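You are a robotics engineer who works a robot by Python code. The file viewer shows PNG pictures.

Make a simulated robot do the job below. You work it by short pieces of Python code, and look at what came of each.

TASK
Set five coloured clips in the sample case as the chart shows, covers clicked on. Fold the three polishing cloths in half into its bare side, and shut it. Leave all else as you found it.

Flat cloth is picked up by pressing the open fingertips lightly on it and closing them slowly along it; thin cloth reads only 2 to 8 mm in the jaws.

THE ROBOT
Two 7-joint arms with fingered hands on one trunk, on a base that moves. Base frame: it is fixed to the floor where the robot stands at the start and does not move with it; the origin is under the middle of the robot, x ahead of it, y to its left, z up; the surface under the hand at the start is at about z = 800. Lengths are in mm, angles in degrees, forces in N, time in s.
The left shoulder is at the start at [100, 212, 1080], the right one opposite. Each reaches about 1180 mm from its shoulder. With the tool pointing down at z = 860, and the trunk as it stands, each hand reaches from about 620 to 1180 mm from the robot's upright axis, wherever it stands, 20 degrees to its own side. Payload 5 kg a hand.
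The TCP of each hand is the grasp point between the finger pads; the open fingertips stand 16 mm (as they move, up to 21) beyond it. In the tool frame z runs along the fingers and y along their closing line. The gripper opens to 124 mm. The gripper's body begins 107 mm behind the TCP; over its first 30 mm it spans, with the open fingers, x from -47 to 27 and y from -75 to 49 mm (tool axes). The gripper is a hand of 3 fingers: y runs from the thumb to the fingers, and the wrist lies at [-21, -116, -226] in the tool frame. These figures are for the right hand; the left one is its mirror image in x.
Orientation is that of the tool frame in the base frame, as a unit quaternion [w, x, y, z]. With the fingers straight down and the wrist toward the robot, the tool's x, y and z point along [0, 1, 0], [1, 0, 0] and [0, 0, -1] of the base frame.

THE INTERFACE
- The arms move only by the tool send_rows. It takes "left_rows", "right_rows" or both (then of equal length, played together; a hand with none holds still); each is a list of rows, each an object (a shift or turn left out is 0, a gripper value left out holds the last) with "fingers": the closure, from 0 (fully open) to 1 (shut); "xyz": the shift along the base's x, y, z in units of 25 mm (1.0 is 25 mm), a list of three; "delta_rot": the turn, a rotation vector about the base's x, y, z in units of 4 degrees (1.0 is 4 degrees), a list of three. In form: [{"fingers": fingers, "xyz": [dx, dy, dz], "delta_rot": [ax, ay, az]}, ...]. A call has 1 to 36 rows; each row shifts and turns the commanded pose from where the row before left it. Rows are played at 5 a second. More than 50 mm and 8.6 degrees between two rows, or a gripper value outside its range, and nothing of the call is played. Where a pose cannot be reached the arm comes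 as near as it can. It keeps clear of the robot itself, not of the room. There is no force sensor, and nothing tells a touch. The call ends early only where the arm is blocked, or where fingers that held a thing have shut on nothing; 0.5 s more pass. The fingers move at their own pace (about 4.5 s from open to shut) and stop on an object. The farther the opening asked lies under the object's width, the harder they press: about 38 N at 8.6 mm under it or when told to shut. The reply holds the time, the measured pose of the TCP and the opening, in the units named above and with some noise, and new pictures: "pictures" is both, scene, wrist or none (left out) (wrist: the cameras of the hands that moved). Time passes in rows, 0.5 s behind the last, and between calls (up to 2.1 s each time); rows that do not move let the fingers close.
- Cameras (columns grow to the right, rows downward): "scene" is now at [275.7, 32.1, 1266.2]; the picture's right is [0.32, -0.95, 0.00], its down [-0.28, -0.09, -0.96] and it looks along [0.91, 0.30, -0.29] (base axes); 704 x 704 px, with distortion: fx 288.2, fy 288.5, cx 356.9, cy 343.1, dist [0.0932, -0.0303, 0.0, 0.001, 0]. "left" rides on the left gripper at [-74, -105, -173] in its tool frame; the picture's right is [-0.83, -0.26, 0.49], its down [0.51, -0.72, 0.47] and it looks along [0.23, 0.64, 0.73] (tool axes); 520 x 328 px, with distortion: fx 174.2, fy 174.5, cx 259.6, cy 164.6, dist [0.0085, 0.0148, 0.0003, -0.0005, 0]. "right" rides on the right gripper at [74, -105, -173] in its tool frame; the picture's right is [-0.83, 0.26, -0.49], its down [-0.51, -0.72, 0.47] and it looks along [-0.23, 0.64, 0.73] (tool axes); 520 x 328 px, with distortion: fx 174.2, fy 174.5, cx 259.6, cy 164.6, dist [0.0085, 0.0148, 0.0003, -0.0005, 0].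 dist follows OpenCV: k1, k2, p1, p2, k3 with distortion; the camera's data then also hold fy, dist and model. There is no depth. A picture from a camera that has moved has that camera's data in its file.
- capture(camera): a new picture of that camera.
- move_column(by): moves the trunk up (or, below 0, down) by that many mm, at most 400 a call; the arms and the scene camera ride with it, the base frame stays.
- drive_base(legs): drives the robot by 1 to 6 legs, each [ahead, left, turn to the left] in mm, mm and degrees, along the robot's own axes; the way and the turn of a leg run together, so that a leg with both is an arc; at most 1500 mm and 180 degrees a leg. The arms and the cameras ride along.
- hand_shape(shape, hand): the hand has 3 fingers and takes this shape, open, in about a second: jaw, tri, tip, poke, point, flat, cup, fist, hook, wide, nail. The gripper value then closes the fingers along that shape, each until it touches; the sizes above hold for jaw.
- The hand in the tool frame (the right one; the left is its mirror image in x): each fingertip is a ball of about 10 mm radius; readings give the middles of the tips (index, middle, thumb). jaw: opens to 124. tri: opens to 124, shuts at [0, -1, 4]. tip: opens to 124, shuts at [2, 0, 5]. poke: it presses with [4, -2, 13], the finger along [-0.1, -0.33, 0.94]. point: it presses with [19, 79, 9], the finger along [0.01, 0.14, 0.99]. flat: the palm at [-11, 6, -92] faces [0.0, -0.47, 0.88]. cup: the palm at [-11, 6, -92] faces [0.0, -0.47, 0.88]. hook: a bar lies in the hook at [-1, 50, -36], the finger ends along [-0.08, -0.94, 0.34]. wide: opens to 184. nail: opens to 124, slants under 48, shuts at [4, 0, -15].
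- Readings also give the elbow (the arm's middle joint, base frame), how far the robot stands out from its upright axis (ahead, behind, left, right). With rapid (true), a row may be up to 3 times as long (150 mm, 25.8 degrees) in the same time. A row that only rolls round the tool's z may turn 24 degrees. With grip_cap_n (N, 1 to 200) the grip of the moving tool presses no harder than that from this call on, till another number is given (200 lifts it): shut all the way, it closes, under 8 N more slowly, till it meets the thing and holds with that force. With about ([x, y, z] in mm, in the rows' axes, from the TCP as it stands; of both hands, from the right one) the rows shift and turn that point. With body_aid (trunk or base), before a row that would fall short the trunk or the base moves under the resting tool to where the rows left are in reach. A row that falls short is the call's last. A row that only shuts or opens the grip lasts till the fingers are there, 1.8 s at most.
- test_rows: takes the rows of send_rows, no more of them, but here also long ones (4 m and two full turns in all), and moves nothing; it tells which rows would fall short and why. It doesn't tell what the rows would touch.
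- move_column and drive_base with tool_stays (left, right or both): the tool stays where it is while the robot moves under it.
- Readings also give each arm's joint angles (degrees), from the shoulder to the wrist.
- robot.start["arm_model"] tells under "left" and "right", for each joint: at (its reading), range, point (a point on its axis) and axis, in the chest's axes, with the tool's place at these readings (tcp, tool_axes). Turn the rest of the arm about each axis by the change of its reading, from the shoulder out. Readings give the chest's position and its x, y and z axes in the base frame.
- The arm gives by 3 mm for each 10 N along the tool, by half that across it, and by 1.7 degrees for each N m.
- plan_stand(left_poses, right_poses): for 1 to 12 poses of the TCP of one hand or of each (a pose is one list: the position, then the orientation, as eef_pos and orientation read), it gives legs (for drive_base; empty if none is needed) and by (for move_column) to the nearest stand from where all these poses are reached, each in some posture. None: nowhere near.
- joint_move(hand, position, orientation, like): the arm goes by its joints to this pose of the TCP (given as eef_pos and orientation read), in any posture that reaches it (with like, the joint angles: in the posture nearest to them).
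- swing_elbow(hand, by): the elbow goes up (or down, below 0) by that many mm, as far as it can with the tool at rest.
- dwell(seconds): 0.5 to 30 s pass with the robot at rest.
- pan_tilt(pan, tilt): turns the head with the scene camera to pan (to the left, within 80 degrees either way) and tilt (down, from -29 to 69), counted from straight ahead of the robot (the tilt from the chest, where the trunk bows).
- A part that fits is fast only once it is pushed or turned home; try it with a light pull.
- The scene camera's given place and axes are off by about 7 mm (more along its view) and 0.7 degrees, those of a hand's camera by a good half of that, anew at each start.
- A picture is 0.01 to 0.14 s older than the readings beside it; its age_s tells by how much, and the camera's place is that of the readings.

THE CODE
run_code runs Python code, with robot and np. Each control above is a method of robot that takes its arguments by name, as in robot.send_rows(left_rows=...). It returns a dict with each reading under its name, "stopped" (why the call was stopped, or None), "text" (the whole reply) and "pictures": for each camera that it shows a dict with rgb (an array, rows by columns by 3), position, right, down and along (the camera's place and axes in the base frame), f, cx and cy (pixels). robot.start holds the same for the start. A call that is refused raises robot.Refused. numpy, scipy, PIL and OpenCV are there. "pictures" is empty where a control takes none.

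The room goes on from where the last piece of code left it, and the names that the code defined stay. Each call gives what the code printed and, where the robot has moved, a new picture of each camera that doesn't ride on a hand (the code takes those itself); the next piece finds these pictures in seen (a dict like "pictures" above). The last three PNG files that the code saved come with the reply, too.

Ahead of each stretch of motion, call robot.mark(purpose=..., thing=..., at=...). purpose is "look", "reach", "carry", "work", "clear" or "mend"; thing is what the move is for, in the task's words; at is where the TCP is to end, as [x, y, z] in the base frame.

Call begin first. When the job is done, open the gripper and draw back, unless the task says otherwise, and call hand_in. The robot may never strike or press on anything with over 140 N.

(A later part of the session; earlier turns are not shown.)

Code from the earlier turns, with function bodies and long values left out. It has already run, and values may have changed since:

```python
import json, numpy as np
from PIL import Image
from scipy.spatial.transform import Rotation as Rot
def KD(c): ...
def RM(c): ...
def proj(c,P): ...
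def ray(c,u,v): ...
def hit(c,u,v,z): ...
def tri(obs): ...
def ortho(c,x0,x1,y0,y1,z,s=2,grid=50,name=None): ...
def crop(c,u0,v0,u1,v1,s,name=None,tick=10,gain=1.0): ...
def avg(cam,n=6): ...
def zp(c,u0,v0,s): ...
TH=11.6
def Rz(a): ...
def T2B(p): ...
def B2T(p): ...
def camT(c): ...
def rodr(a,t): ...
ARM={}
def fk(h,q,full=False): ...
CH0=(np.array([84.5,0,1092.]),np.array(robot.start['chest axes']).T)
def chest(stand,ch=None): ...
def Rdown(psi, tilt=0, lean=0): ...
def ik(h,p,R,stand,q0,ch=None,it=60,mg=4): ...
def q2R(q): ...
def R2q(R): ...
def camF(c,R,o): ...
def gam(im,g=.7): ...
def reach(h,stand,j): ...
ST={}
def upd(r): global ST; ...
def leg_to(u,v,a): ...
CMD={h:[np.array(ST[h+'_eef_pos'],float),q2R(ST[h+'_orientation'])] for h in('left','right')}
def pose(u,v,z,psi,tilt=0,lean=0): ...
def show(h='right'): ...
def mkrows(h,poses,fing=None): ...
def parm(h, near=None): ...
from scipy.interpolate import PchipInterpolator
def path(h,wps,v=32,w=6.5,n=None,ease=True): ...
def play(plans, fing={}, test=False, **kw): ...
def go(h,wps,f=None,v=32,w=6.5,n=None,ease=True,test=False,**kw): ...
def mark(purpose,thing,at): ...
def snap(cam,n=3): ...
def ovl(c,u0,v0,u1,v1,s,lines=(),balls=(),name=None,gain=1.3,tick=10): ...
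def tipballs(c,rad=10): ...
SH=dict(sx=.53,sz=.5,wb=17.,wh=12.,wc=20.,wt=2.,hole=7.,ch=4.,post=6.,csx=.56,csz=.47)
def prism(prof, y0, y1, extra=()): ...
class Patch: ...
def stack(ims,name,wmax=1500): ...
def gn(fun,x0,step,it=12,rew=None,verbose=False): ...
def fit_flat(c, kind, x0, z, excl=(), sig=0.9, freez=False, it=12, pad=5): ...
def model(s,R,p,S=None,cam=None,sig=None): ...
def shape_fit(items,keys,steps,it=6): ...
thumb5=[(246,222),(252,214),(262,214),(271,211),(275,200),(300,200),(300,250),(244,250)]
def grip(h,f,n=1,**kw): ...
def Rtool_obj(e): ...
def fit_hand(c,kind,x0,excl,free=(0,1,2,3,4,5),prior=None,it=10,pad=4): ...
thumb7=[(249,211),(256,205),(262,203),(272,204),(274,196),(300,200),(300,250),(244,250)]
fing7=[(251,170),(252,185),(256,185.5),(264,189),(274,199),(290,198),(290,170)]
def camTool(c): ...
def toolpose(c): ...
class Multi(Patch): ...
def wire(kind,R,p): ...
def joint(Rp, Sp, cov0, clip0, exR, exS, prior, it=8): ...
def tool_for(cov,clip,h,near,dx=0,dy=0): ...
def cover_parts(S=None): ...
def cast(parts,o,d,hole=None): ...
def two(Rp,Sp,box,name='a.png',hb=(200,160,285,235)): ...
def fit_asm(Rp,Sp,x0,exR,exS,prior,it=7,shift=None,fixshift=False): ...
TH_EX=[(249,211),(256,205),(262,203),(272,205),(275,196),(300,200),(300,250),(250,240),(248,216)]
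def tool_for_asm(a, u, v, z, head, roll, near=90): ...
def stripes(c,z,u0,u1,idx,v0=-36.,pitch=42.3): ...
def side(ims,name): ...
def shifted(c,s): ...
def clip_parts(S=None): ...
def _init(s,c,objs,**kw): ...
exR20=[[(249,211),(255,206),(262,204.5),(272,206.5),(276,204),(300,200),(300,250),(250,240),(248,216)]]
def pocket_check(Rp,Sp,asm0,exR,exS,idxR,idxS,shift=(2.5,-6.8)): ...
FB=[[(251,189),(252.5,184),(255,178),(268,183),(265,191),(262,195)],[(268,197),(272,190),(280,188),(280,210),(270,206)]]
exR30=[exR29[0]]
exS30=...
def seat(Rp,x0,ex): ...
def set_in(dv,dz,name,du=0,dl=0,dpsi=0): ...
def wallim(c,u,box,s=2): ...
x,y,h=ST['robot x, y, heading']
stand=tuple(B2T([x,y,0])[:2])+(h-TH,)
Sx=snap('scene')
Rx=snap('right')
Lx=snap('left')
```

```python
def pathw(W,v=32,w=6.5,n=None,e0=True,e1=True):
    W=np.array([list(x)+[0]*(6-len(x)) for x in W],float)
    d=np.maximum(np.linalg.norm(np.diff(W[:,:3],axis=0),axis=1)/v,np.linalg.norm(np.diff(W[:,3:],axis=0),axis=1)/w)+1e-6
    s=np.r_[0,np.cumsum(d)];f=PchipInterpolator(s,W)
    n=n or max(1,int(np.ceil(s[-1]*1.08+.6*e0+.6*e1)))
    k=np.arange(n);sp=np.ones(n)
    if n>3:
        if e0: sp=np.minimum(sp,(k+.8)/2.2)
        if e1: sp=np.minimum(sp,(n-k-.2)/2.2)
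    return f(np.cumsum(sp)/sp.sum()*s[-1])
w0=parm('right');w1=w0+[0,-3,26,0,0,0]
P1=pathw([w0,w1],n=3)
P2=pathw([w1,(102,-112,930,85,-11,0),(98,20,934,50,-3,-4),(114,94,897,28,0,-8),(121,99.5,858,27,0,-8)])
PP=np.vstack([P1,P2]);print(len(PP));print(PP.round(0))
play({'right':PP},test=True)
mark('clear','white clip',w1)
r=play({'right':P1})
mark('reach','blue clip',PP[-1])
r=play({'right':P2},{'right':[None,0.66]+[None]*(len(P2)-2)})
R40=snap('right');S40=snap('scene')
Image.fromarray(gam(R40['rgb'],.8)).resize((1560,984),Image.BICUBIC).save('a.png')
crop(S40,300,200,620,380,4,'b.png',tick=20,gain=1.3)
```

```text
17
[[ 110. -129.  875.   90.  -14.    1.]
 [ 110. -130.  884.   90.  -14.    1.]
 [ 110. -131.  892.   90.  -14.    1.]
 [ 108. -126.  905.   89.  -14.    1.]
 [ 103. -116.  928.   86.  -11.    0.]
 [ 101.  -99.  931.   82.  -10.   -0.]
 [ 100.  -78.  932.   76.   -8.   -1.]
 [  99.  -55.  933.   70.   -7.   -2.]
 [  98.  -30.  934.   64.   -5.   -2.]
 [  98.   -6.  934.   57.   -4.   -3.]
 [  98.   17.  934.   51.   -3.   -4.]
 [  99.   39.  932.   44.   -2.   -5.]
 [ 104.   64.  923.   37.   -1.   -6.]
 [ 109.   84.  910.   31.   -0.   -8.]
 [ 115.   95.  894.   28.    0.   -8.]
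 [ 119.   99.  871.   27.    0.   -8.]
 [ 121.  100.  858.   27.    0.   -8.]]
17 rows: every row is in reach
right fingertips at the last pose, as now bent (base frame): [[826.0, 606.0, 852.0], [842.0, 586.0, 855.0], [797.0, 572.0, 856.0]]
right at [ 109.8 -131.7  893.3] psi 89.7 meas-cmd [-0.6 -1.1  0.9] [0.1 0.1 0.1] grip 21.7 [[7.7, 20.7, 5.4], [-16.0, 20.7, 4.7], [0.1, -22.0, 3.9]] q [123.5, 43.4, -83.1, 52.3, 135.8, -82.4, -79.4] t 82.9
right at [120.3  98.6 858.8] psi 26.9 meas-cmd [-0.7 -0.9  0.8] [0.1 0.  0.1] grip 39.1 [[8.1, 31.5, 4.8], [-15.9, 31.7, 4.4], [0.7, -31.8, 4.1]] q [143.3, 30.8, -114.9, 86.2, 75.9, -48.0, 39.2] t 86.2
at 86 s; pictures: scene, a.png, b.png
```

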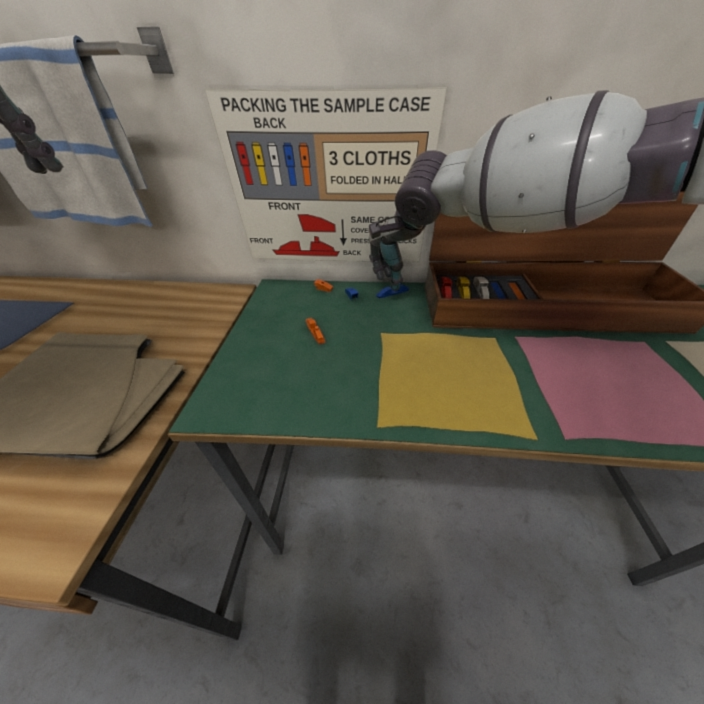

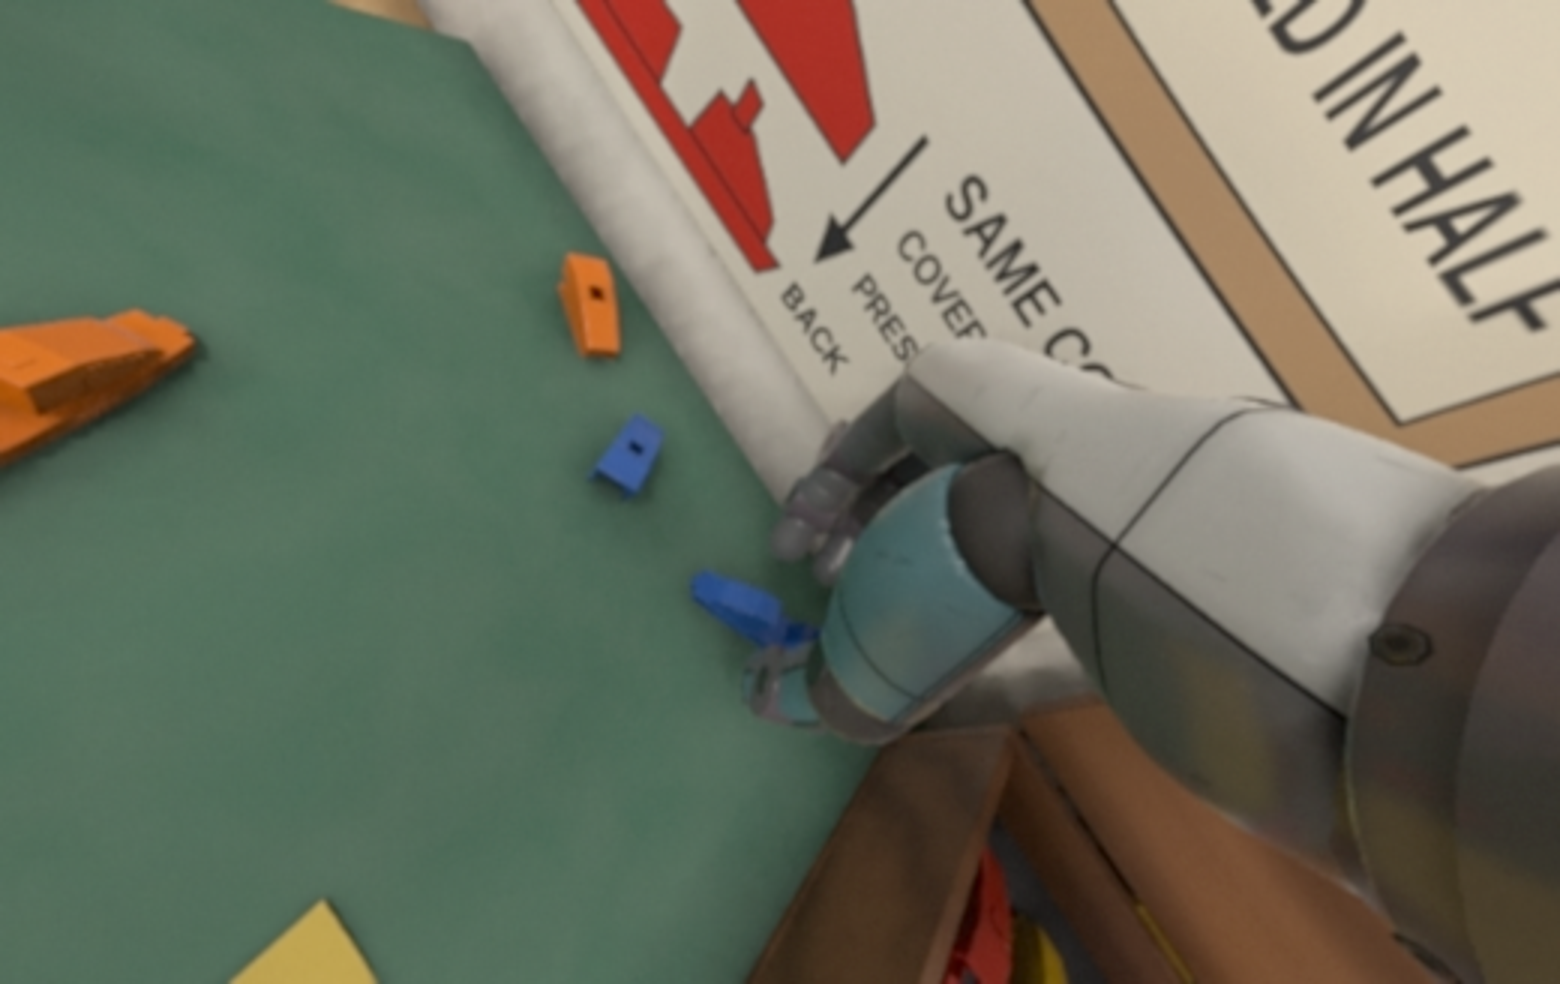

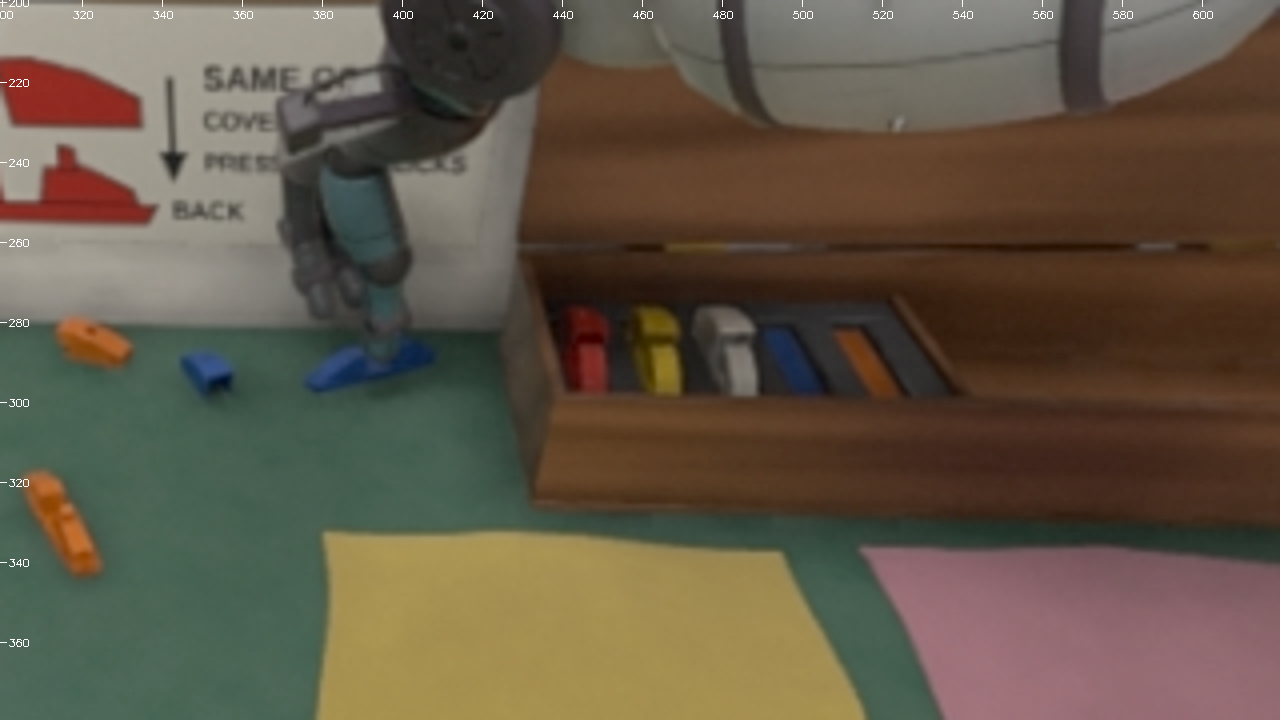

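```python
c=camT(R40)
xb,e,sd,p1=fit_flat(c,'clip',(151,67,-63),801.5,excl=[thumb5]);print('blue clip',xb.round(1),e,sd.round(1))
xbc,e,sd,p2=fit_flat(c,'cover',(131,196,29),801.5);print('blue cover',xbc.round(1),e,sd.round(1))
xoc,e,sd,p3=fit_flat(c,'cover',(159.8,273.6,-108.5),801.5);print('orange cover',xoc.round(1),e,sd.round(1))
stack([p1.view(6),p2.view(8),p3.view(8)],'a.png')
# table back edge
for q in[(470,45),(620,275),(700,385),(775,495)]: print(hit(c,q[0]/3-.5,q[1]/3-.5,801.5).round(1))
Image.fromarray(gam(ortho(c,60,230,20,320,801.5,s=5,grid=10),.7)).save('b.png')
```

```text
blue clip [155.2  67.5 -62.8 801.5] 1.9317078950298603 [0.2 0.2 0.3]
blue cover [128.3 192.4  27.7 801.5] 2.662242594718586 [0.1 0.1 0.3]
orange cover [ 161.4  274.  -108.9  801.5] 2.5432873726938605 [0.  0.  0.1]
[203.1 451.5 801.5]
[201.2 296.7 801.5]
[206.2 218.2 801.5]
[207.7 138.9 801.5]
at 86 s; pictures: a.png, b.png
```

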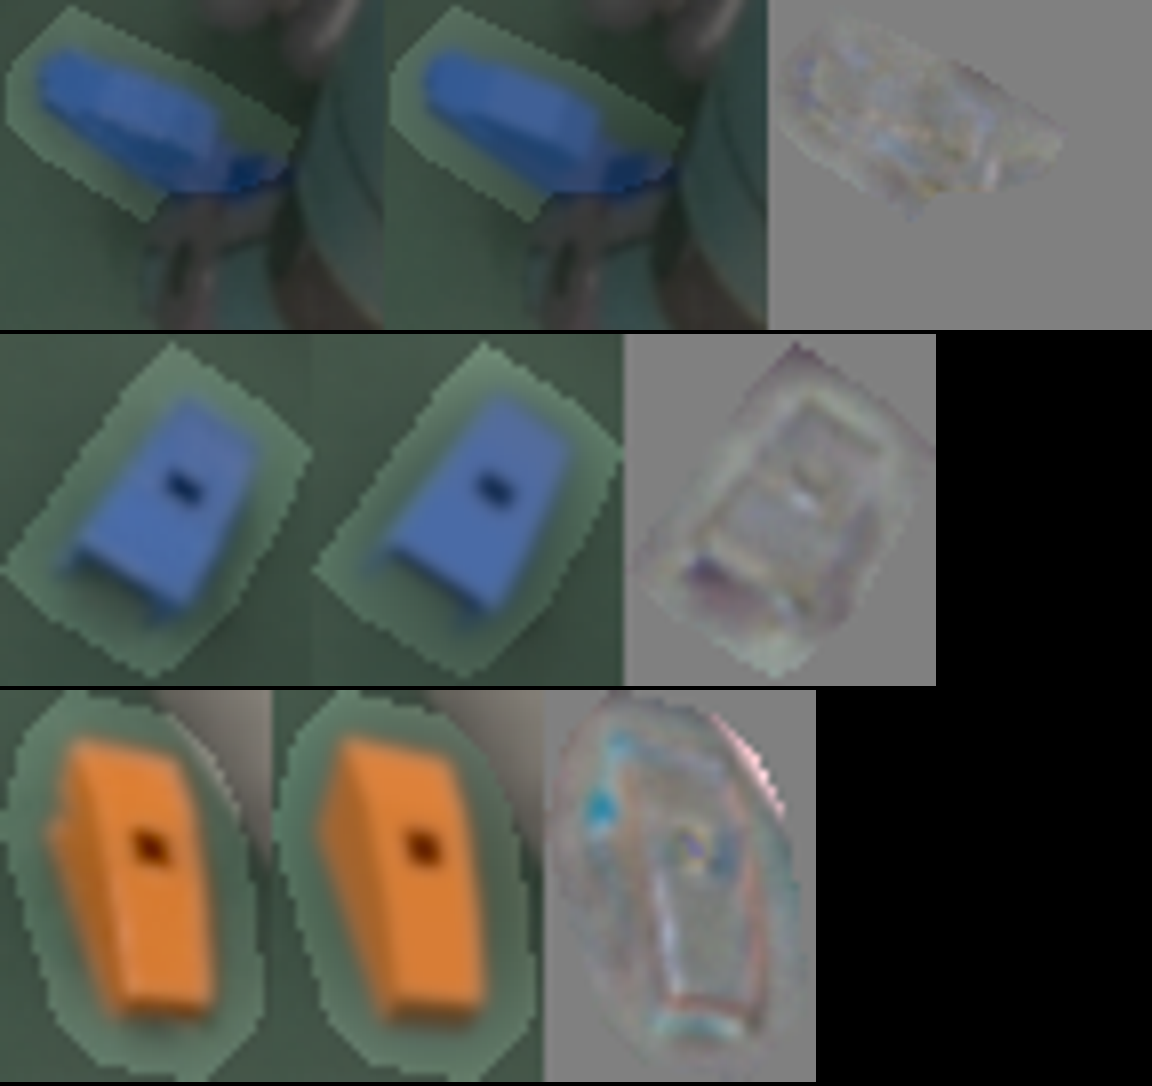

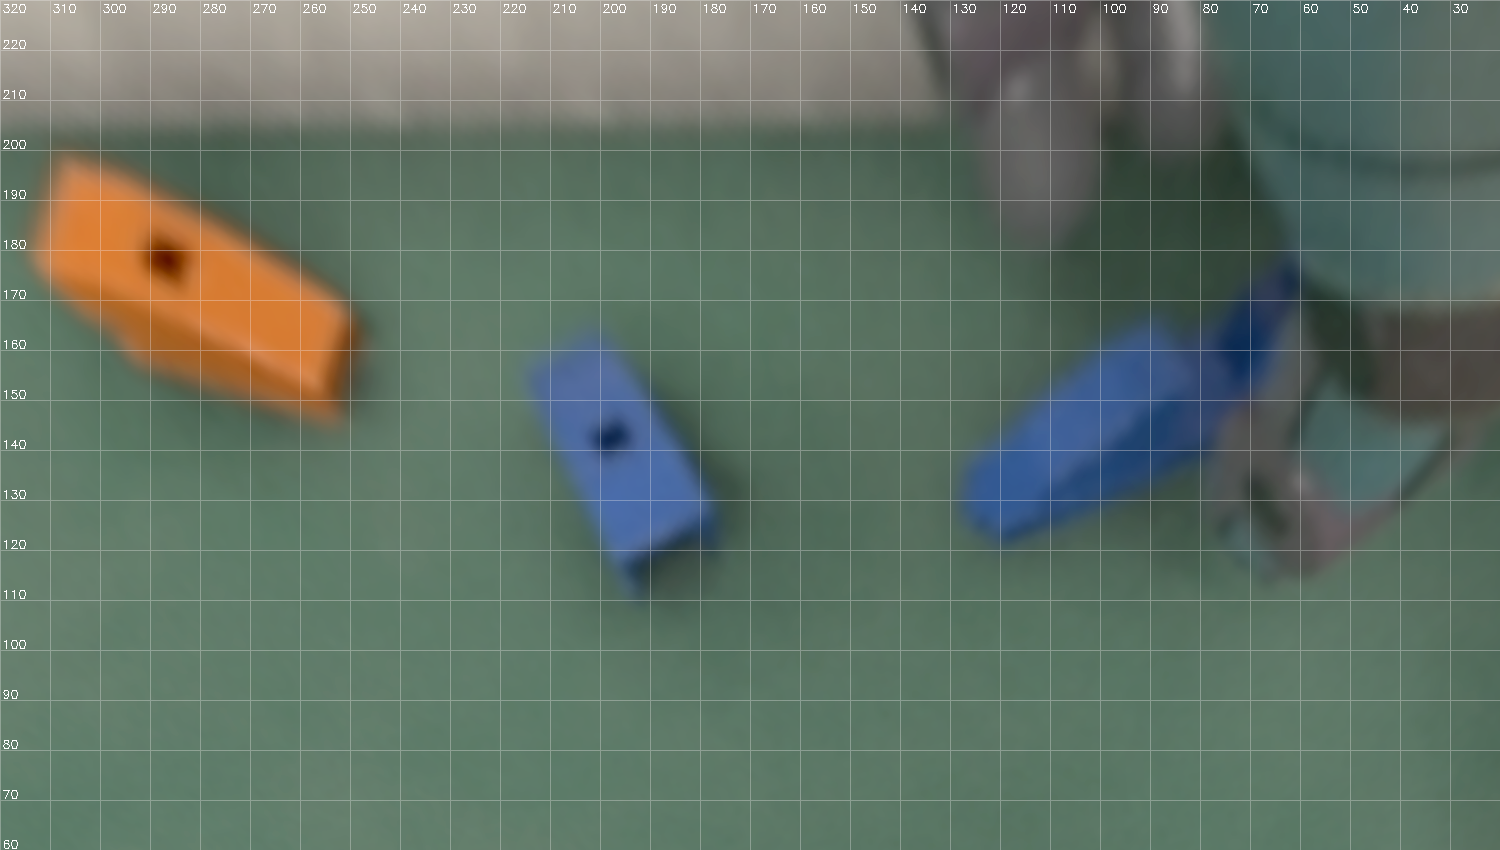

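```python
psi=27.2;d=np.array([np.cos(np.radians(psi)),np.sin(np.radians(psi))]);bk=np.array([np.cos(np.radians(-62.8)),np.sin(np.radians(-62.8))])
g=xb[:2]-42.3*bk+[.7,.9]-0.5*bk*0
print(g)
wA=np.r_[g-7*d,818.0,psi,0,-8];wB=np.r_[g-1*d,818.0,psi,0,-8]
mark('reach','blue clip',wB)
P=pathw([parm('right'),np.r_[wA[:2]-1*d,838,wA[3:]],wA],n=4)
Q=pathw([wA,wB],n=4,e0=False,e1=False)
r=play({'right':np.vstack([P,Q,Q[-1:],Q[-1:]])},{'right':[None]*4+[1.0]+[None]*5},grip_cap_n=20)
R41=snap('right');S41=snap('scene')
side([crop(R41,200,130,340,270,6,gain=1.4),crop(S41,350,240,440,330,8,gain=1.4)],'a.png')
```

```text
[136.56035686 106.0400121 ]
right at [135.4 104.2 819.4] psi 26.9 meas-cmd [-0.3 -1.4  1.4] [ 0.  -0.   0.3] grip 8.7 [[8.1, 13.6, 5.2], [-15.5, 14.0, 5.3], [0.3, -13.4, 3.1]] q [139.9, 28.9, -115.5, 82.8, 74.0, -45.4, 39.6] t 88.7
at 89 s; pictures: scene, a.png
```

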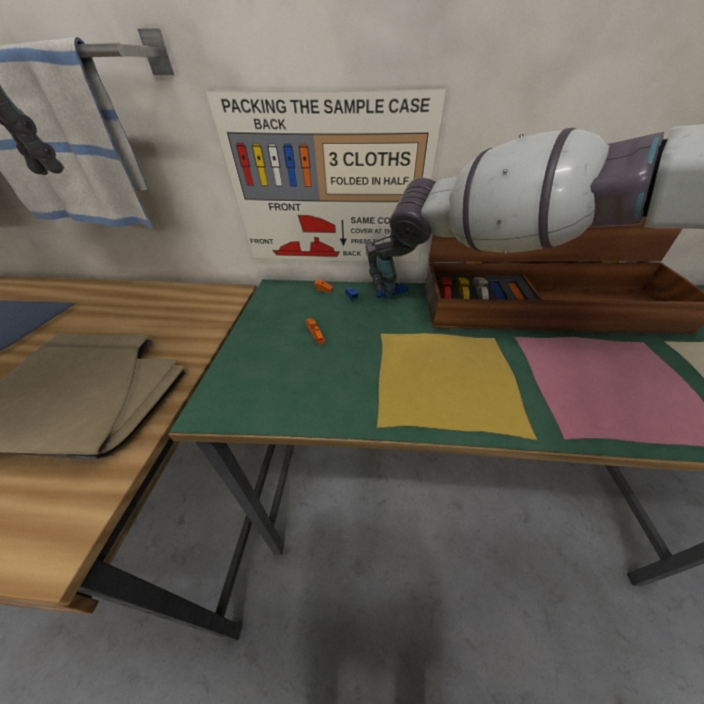

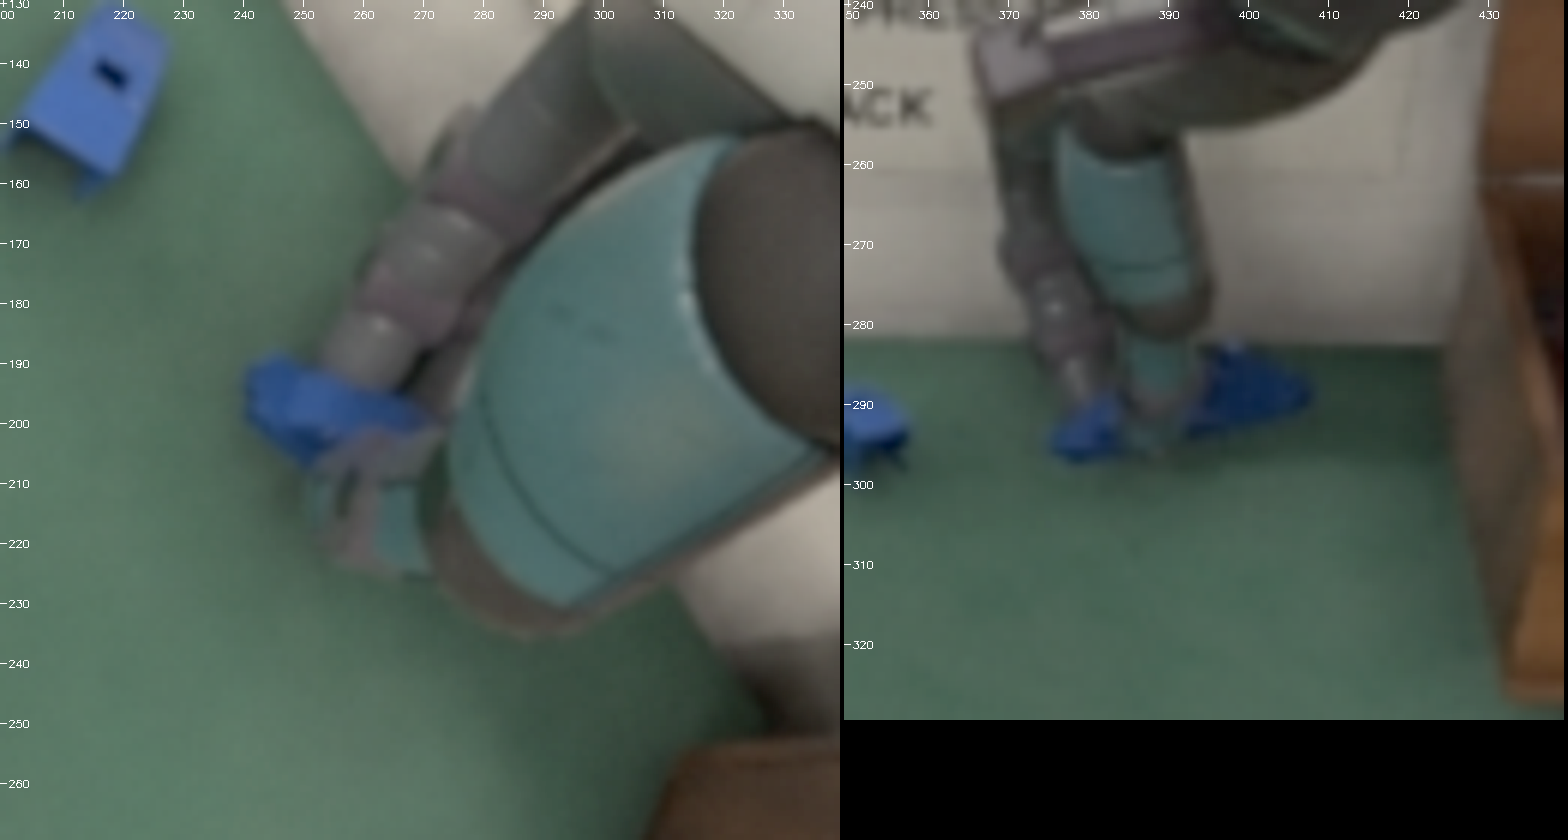

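```python
w0=parm('right')
P=pathw([w0,w0+[-6,0,12,0,0,0],(95,108,842,45,0,-8),(45,120,838,92,0,-8),(30,124,826,104.5,0,-8),(29,124,818.3,105,0,-8)],w=7)
print(len(P));print(P.round(0))
T=np.vstack([P,pathw([P[-1],(29,124,860,105,0,-10),(127,190,858,116,0,-15),(127,190,818,116,0,-15)])])
play({'right':T},test=True)
mark('carry','blue clip',P[-1])
r=play({'right':P})
R42=snap('right');S42=snap('scene')
side([crop(R42,200,130,340,270,6,gain=1.4),crop(S42,340,250,440,350,8,gain=1.4)],'a.png')
```

```text
14
[[131. 106. 829.  27.   0.  -8.]
 [119. 106. 836.  30.   0.  -8.]
 [106. 107. 841.  37.   0.  -8.]
 [ 94. 108. 842.  45.   0.  -8.]
 [ 86. 109. 842.  52.   0.  -8.]
 [ 78. 111. 842.  59.   0.  -8.]
 [ 71. 112. 841.  65.   0.  -8.]
 [ 65. 114. 841.  72.   0.  -8.]
 [ 59. 116. 840.  78.   0.  -8.]
 [ 52. 118. 839.  85.   0.  -8.]
 [ 45. 120. 838.  92.   0.  -8.]
 [ 37. 123. 835.  99.   0.  -8.]
 [ 31. 124. 827. 104.   0.  -8.]
 [ 29. 124. 818. 105.   0.  -8.]]
22 rows: every row is in reach
right fingertips at the last pose, as now bent (base frame): [[789.0, 683.0, 812.0], [807.0, 697.0, 818.0], [812.0, 665.0, 816.0]]
right at [ 29.8 123.2 819.4] psi 104.8 meas-cmd [ 0.8 -0.8  1.1] [-0.2  0.   0.2] grip 8.7 [[8.1, 13.6, 5.2], [-15.7, 14.3, 3.3], [0.3, -13.4, 3.1]] q [126.5, 35.0, -94.2, 80.0, 121.0, -61.0, -67.8] t 91.9
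at 92 s; pictures: scene, a.png
```

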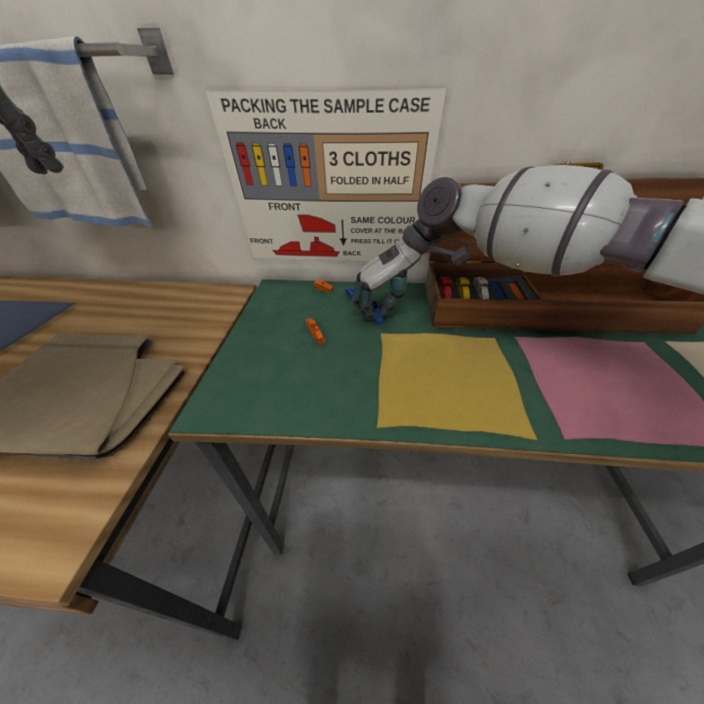

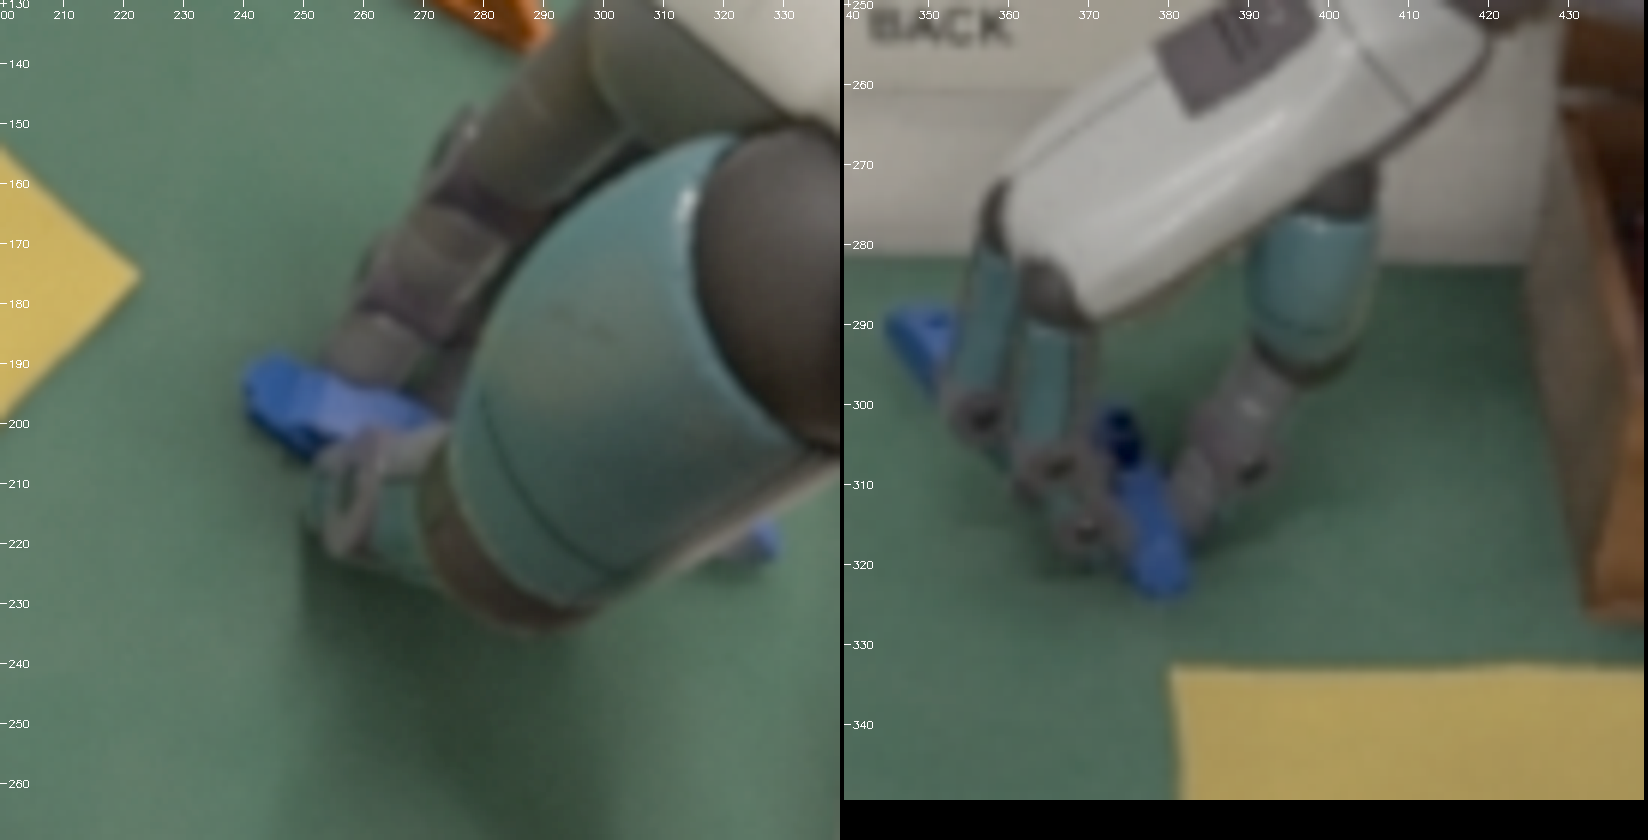

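```python
def armpts(h,q=None):
    q=np.array(ST[h+'_joint angles'] if q is None else q,float);t,R,pts,axs=fk(h,q,True)
    cp=np.array(ST['chest position']);cR=np.array(ST['chest axes']).T
    return pts@cR.T+cp,axs@cR.T,t@cR.T+cp
def ikT(h,w,q0=None,mg=2):
    p,R=pose(*w);cp=np.array(ST['chest position']);cR=np.array(ST['chest axes']).T
    q,e,pts=ik(h,p,R,(0,0,0),ST[h+'_joint angles'] if q0 is None else q0,ch=(cp,cR),mg=mg)
    return q,e,B2T(pts)
pts,axs,t=armpts('right');print(B2T(pts).round(0),(axs@Rz(TH)).round(2),B2T(t))
cS=shifted(S42,(3,-8))
ovl(cS,340,140,704,340,4,balls=[(pts[5],40),(pts[6],30),(pts[5],53)],lines=[np.array([pts[5]-50*axs[5],pts[5]+50*axs[5]]),np.array([pts[3],pts[4],pts[5],pts[6]])],name='a.png',tick=20)
for w in[(126,191,818,117,0,-15),(126,191,818,113,0,-15),(126,191,818,113,3,-14),(126,191,818,110,0,-12)]:
    q,e,p=ikT('right',w);pp,ax,_=armpts('right',q);print(w,q.round(0),round(e,1),p[3:].round(0).tolist(),(ax[5]@Rz(TH)).round(2))
```

```text
[[-701.    2. 1080.]
 [-695.  -82. 1080.]
 [-573. -156. 1080.]
 [-268. -300. 1077.]
 [-148. -218. 1067.]
 [  50.    7. 1046.]
 [  47.   41. 1002.]] [[ 0.06 -1.   -0.  ]
 [ 0.    0.   -1.  ]
 [ 0.85 -0.52  0.  ]
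 [ 0.04  0.06  1.  ]
 [ 0.66  0.75 -0.07]
 [ 0.62 -0.6  -0.5 ]
 [-0.05  0.61 -0.79]] [ 29.68210834 122.63140459 820.03232015]
(126, 191, 818, 117, 0, -15) [114.  17. -67.  53. 103. -79. -87.] 0.0 [[-230.0, -160.0, 992.0], [-96.0, -104.0, 999.0], [145.0, 71.0, 1041.0], [140.0, 105.0, 999.0]] [ 0.55 -0.62 -0.57]
(126, 191, 818, 113, 0, -15) [113.  18. -66.  56. 101. -77. -82.] 0.0 [[-233.0, -169.0, 987.0], [-100.0, -110.0, 995.0], [136.0, 70.0, 1041.0], [134.0, 105.0, 999.0]] [ 0.57 -0.62 -0.54]
(126, 191, 818, 113, 3, -14) [115.  17. -69.  56. 101. -77. -81.] 0.0 [[-230.0, -164.0, 998.0], [-98.0, -103.0, 1006.0], [135.0, 82.0, 1048.0], [133.0, 115.0, 1003.0]] [ 0.59 -0.64 -0.5 ]
(126, 191, 818, 110, 0, -12) [114.  17. -67.  54. 101. -78. -79.] 0.0 [[-231.0, -162.0, 992.0], [-97.0, -104.0, 1000.0], [141.0, 73.0, 1043.0], [138.0, 108.0, 1000.0]] [ 0.57 -0.63 -0.54]
at 92 s; pictures: a.png
```

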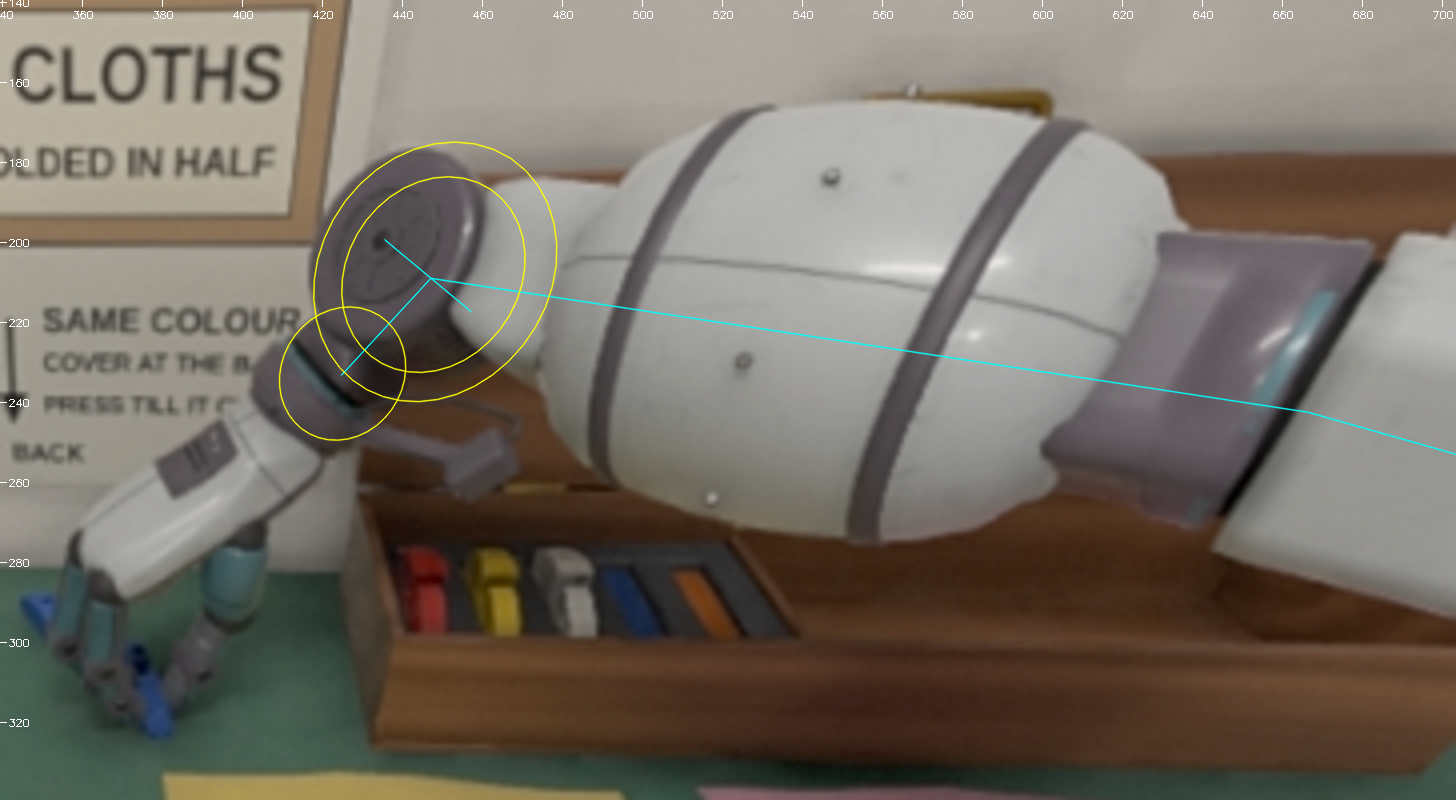

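```python
w0=parm('right')
mark('clear','blue clip',w0+[0,0,35,0,0,0])
r=grip('right',0.66)
P=pathw([w0,w0+[1,1,26,0,0,0],(70,155,862,108,0,-11),(115,184,860,112,0,-14),(121,188,850,112.5,0,-14)])
print(P.round(0))
mark('reach','blue cover',P[-1])
r=play({'right':P})
R43=snap('right');S43=snap('scene');c=camT(R43)
xbc,e,sd,p2=fit_flat(c,'cover',(128.3,192.4,27.7),801.5,excl=[thumb5]);print('blue cover',xbc.round(1),e,sd.round(1))
xb,e,sd,p1=fit_flat(c,'clip',(71,134,15),801.5,excl=[thumb5]);print('blue clip',xb.round(1),e,sd.round(1))
stack([p1.view(4),p2.view(8)],'a.png')
Image.fromarray(gam(R43['rgb'],.8)).resize((1560,984),Image.BICUBIC).save('b.png')
print(B2T(armpts('right')[0]).round(0))
```

```text
right at [ 29.5 123.2 819.2] psi 104.7 meas-cmd [ 0.5 -0.8  0.9] [-0.1  0.2  0.3] grip 41.4 [[8.0, 29.3, 4.4], [-16.1, 31.8, 4.6], [-0.9, -30.6, 2.8]] q [126.5, 34.9, -94.3, 80.0, 121.0, -61.0, -67.7] t 93.5
[[ 29. 124. 830. 105.   0.  -8.]
 [ 31. 126. 847. 105.   0.  -8.]
 [ 51. 141. 859. 107.   0. -10.]
 [ 76. 159. 862. 108.   0. -11.]
 [100. 175. 861. 111.   0. -13.]
 [116. 185. 859. 112.   0. -14.]
 [121. 188. 850. 112.   0. -14.]]
right at [121.2 187.  850.3] psi 112.4 meas-cmd [ 0.2 -1.   0.3] [-0.1  0.   0.1] grip 41.8 [[8.0, 29.3, 4.4], [-16.1, 31.8, 4.6], [-0.9, -30.6, 2.8]] q [125.7, 20.8, -89.6, 57.0, 123.1, -68.5, -83.9] t 95.4
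blue cover [128.5 197.7  28.5 801.5] 2.685123543844734 [0.1 0.1 0.4]
blue clip [ 69.3 136.1  13.4 801.5] 3.378540238270184 [0.1 0.  0.1]
[[-701.    2. 1081.]
 [-696.  -82. 1081.]
 [-559. -124. 1080.]
 [-228. -188. 1076.]
 [ -97. -125. 1075.]
 [ 134.   67. 1073.]
 [ 131.  102. 1031.]]
at 95 s; pictures: scene, a.png, b.png
```

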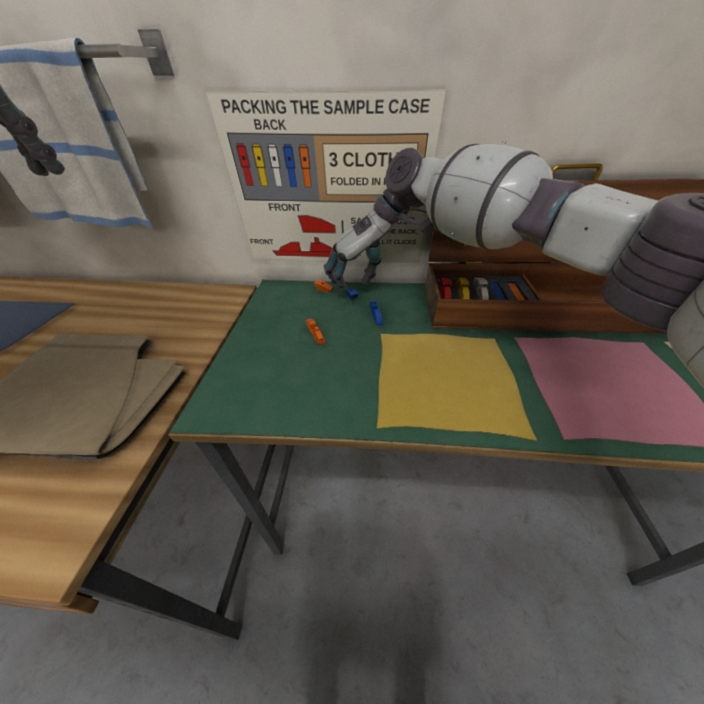

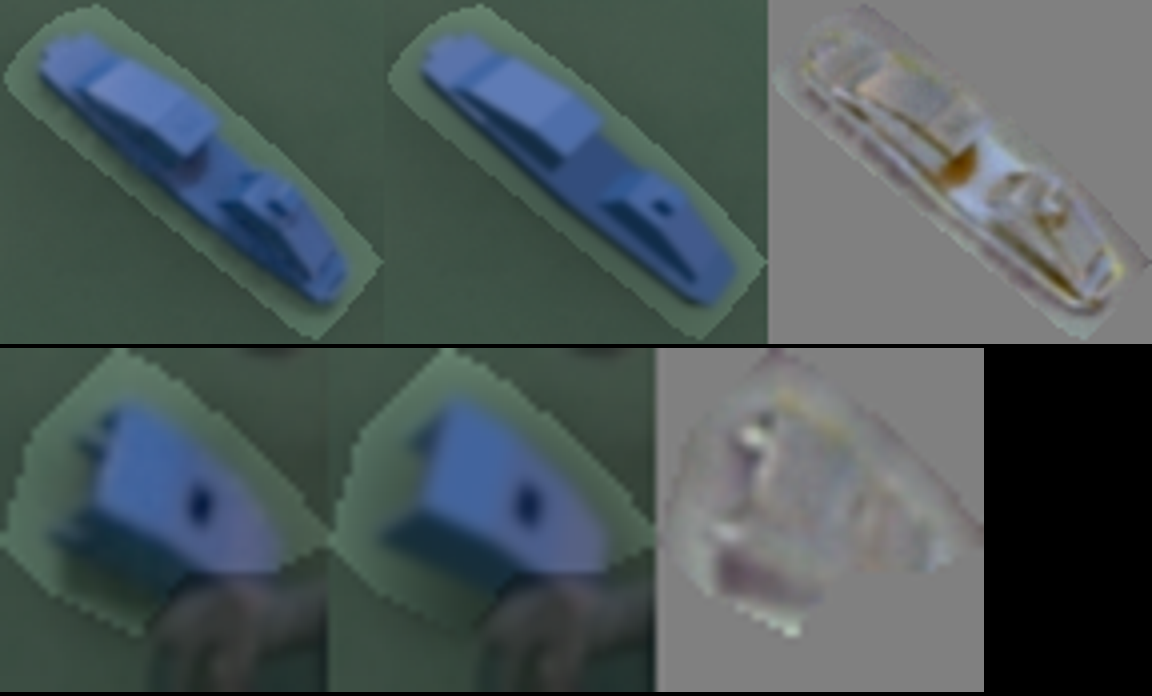

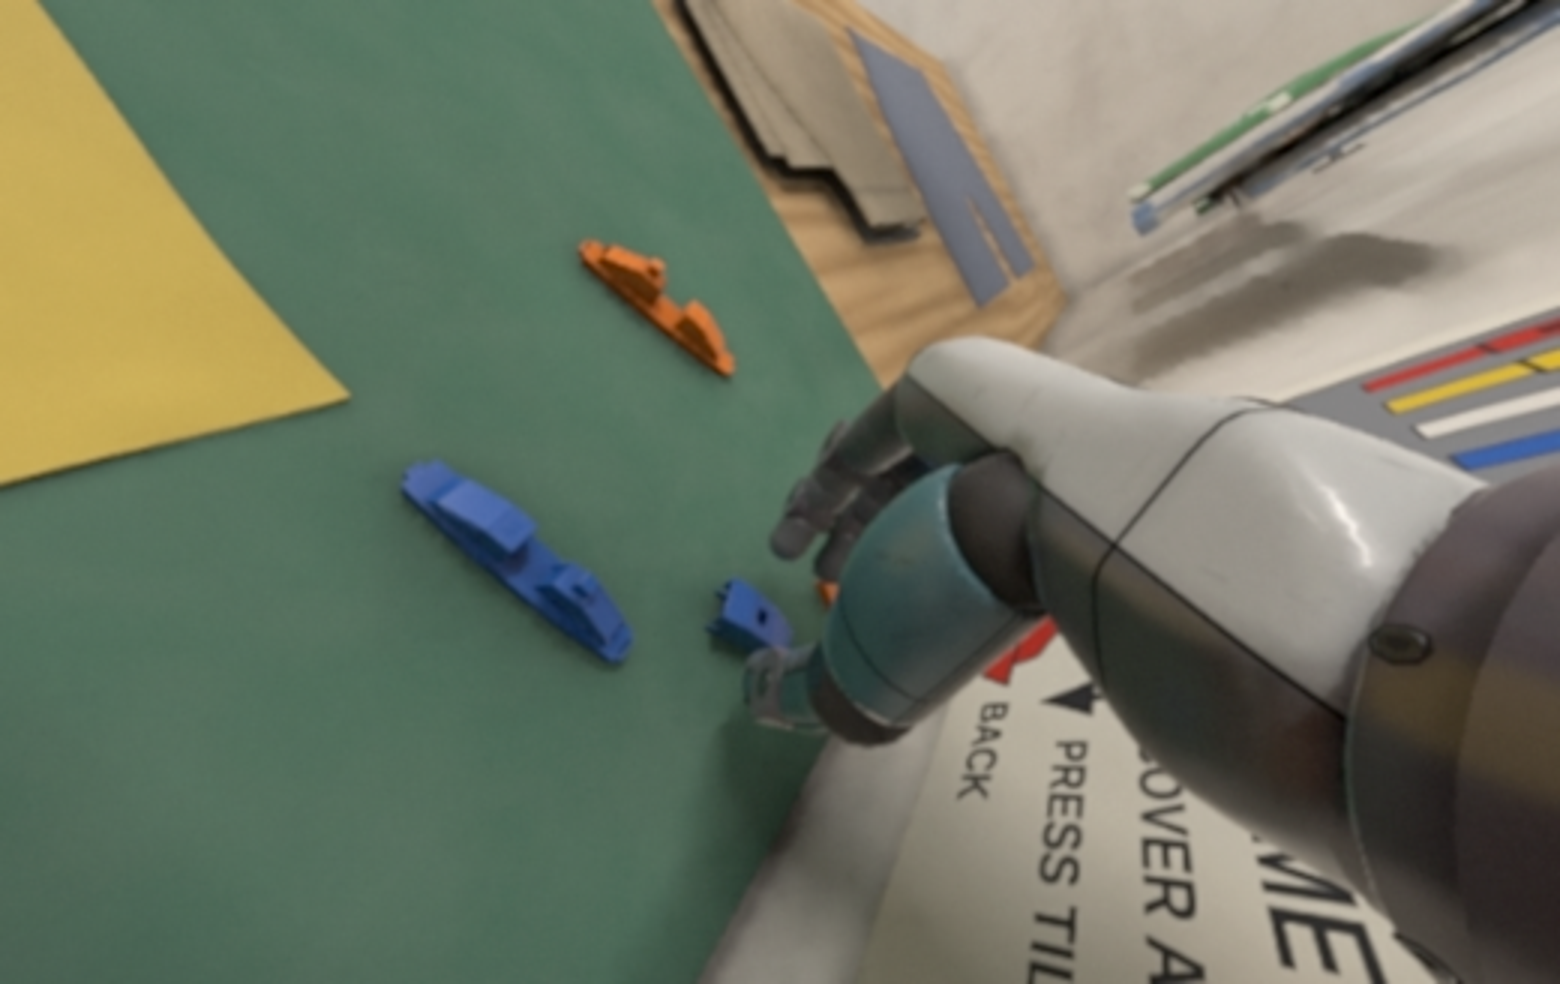

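```python
wG=np.array([124.0,196.2,818.4,113.5,0,-14])
mark('reach','blue cover',wG)
P=pathw([parm('right'),wG+[0,-1,17,0,0,0],wG],n=4)
r=play({'right':P})
Ra=snap('right')
r=grip('right',1.0,grip_cap_n=25)
R44=snap('right');S44=snap('scene')
side([crop(R44,220,150,320,250,7,gain=1.5),crop(S44,310,250,390,330,9,gain=1.5)],'a.png')
x,e,sd,p2=fit_flat(camT(R44),'cover',(128.5,197.7,25),801.5,excl=[thumb7,fing7]);print('blue cover',x.round(1),e,sd.round(1))
tp,tR=toolpose(R44);tRT=Rz(-TH)@tR
print('in tool',((np.r_[x[:2],801.5]-B2T(tp))@tRT).round(1),Rot.from_matrix(np.diag([-1.,1,-1])@tRT.T@Rz(x[2])).as_euler('xyz',degrees=True).round(1))
stack([p2.view(8)],'b.png')
print(thumb7,fing7,TH_EX,exR20,exR30,exS30,FB)
```

```text
right at [123.8 194.7 820. ] psi 113.6 meas-cmd [-0.2 -1.5  1.6] [-0.2 -0.  -0.1] grip 41.8 [[8.0, 29.3, 4.4], [-16.1, 31.8, 4.6], [-0.9, -30.6, 2.8]] q [123.3, 19.2, -88.7, 54.5, 122.2, -68.5, -86.5] t 96.6
right at [123.3 194.7 820.2] psi 113.6 meas-cmd [-0.7 -1.5  1.8] [-0.2  0.1 -0.1] grip 12.9 [[8.3, 15.5, 4.7], [-16.3, 13.7, 4.6], [0.3, -18.2, 3.1]] q [123.3, 19.2, -88.7, 54.6, 122.3, -68.5, -86.5] t 98.8
blue cover [128.9 199.7  20.5 801.5] 3.1788884837559928 [0.1 0.2 0.6]
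in tool [-1.5  1.5 19.9] [-0.9 14.  -3.2]
[(249, 211), (256, 205), (262, 203), (272, 204), (274, 196), (300, 200), (300, 250), (244, 250)] [(251, 170), (252, 185), (256, 185.5), (264, 189), (274, 199), (290, 198), (290, 170)] [(249, 211), (256, 205), (262, 203), (272, 205), (275, 196), (300, 200), (300, 250), (250, 240), (248, 216)] [[(249, 211), (255, 206), (262, 204.5), (272, 206.5), (276, 204), (300, 200), (300, 250), (250, 240), (248, 216)]] [[(250, 210), (254, 204), (260, 201), (266, 204.5), (274, 202), (276, 198), (300, 198), (300, 250), (250, 240), (250, 216)]] [[(298, 270), (313, 270), (313, 291), (314, 299), (312, 304), (307, 303), (305, 297), (302, 296), (302, 291)], [(323, 278), (335, 278), (335, 294), (324, 294)]] [[(251, 189), (252.5, 184), (255, 178), (268, 183), (265, 191), (262, 195)], [(268, 197), (272, 190), (280, 188), (280, 210), (270, 206)]]
at 99 s; pictures: scene, a.png, b.png
```

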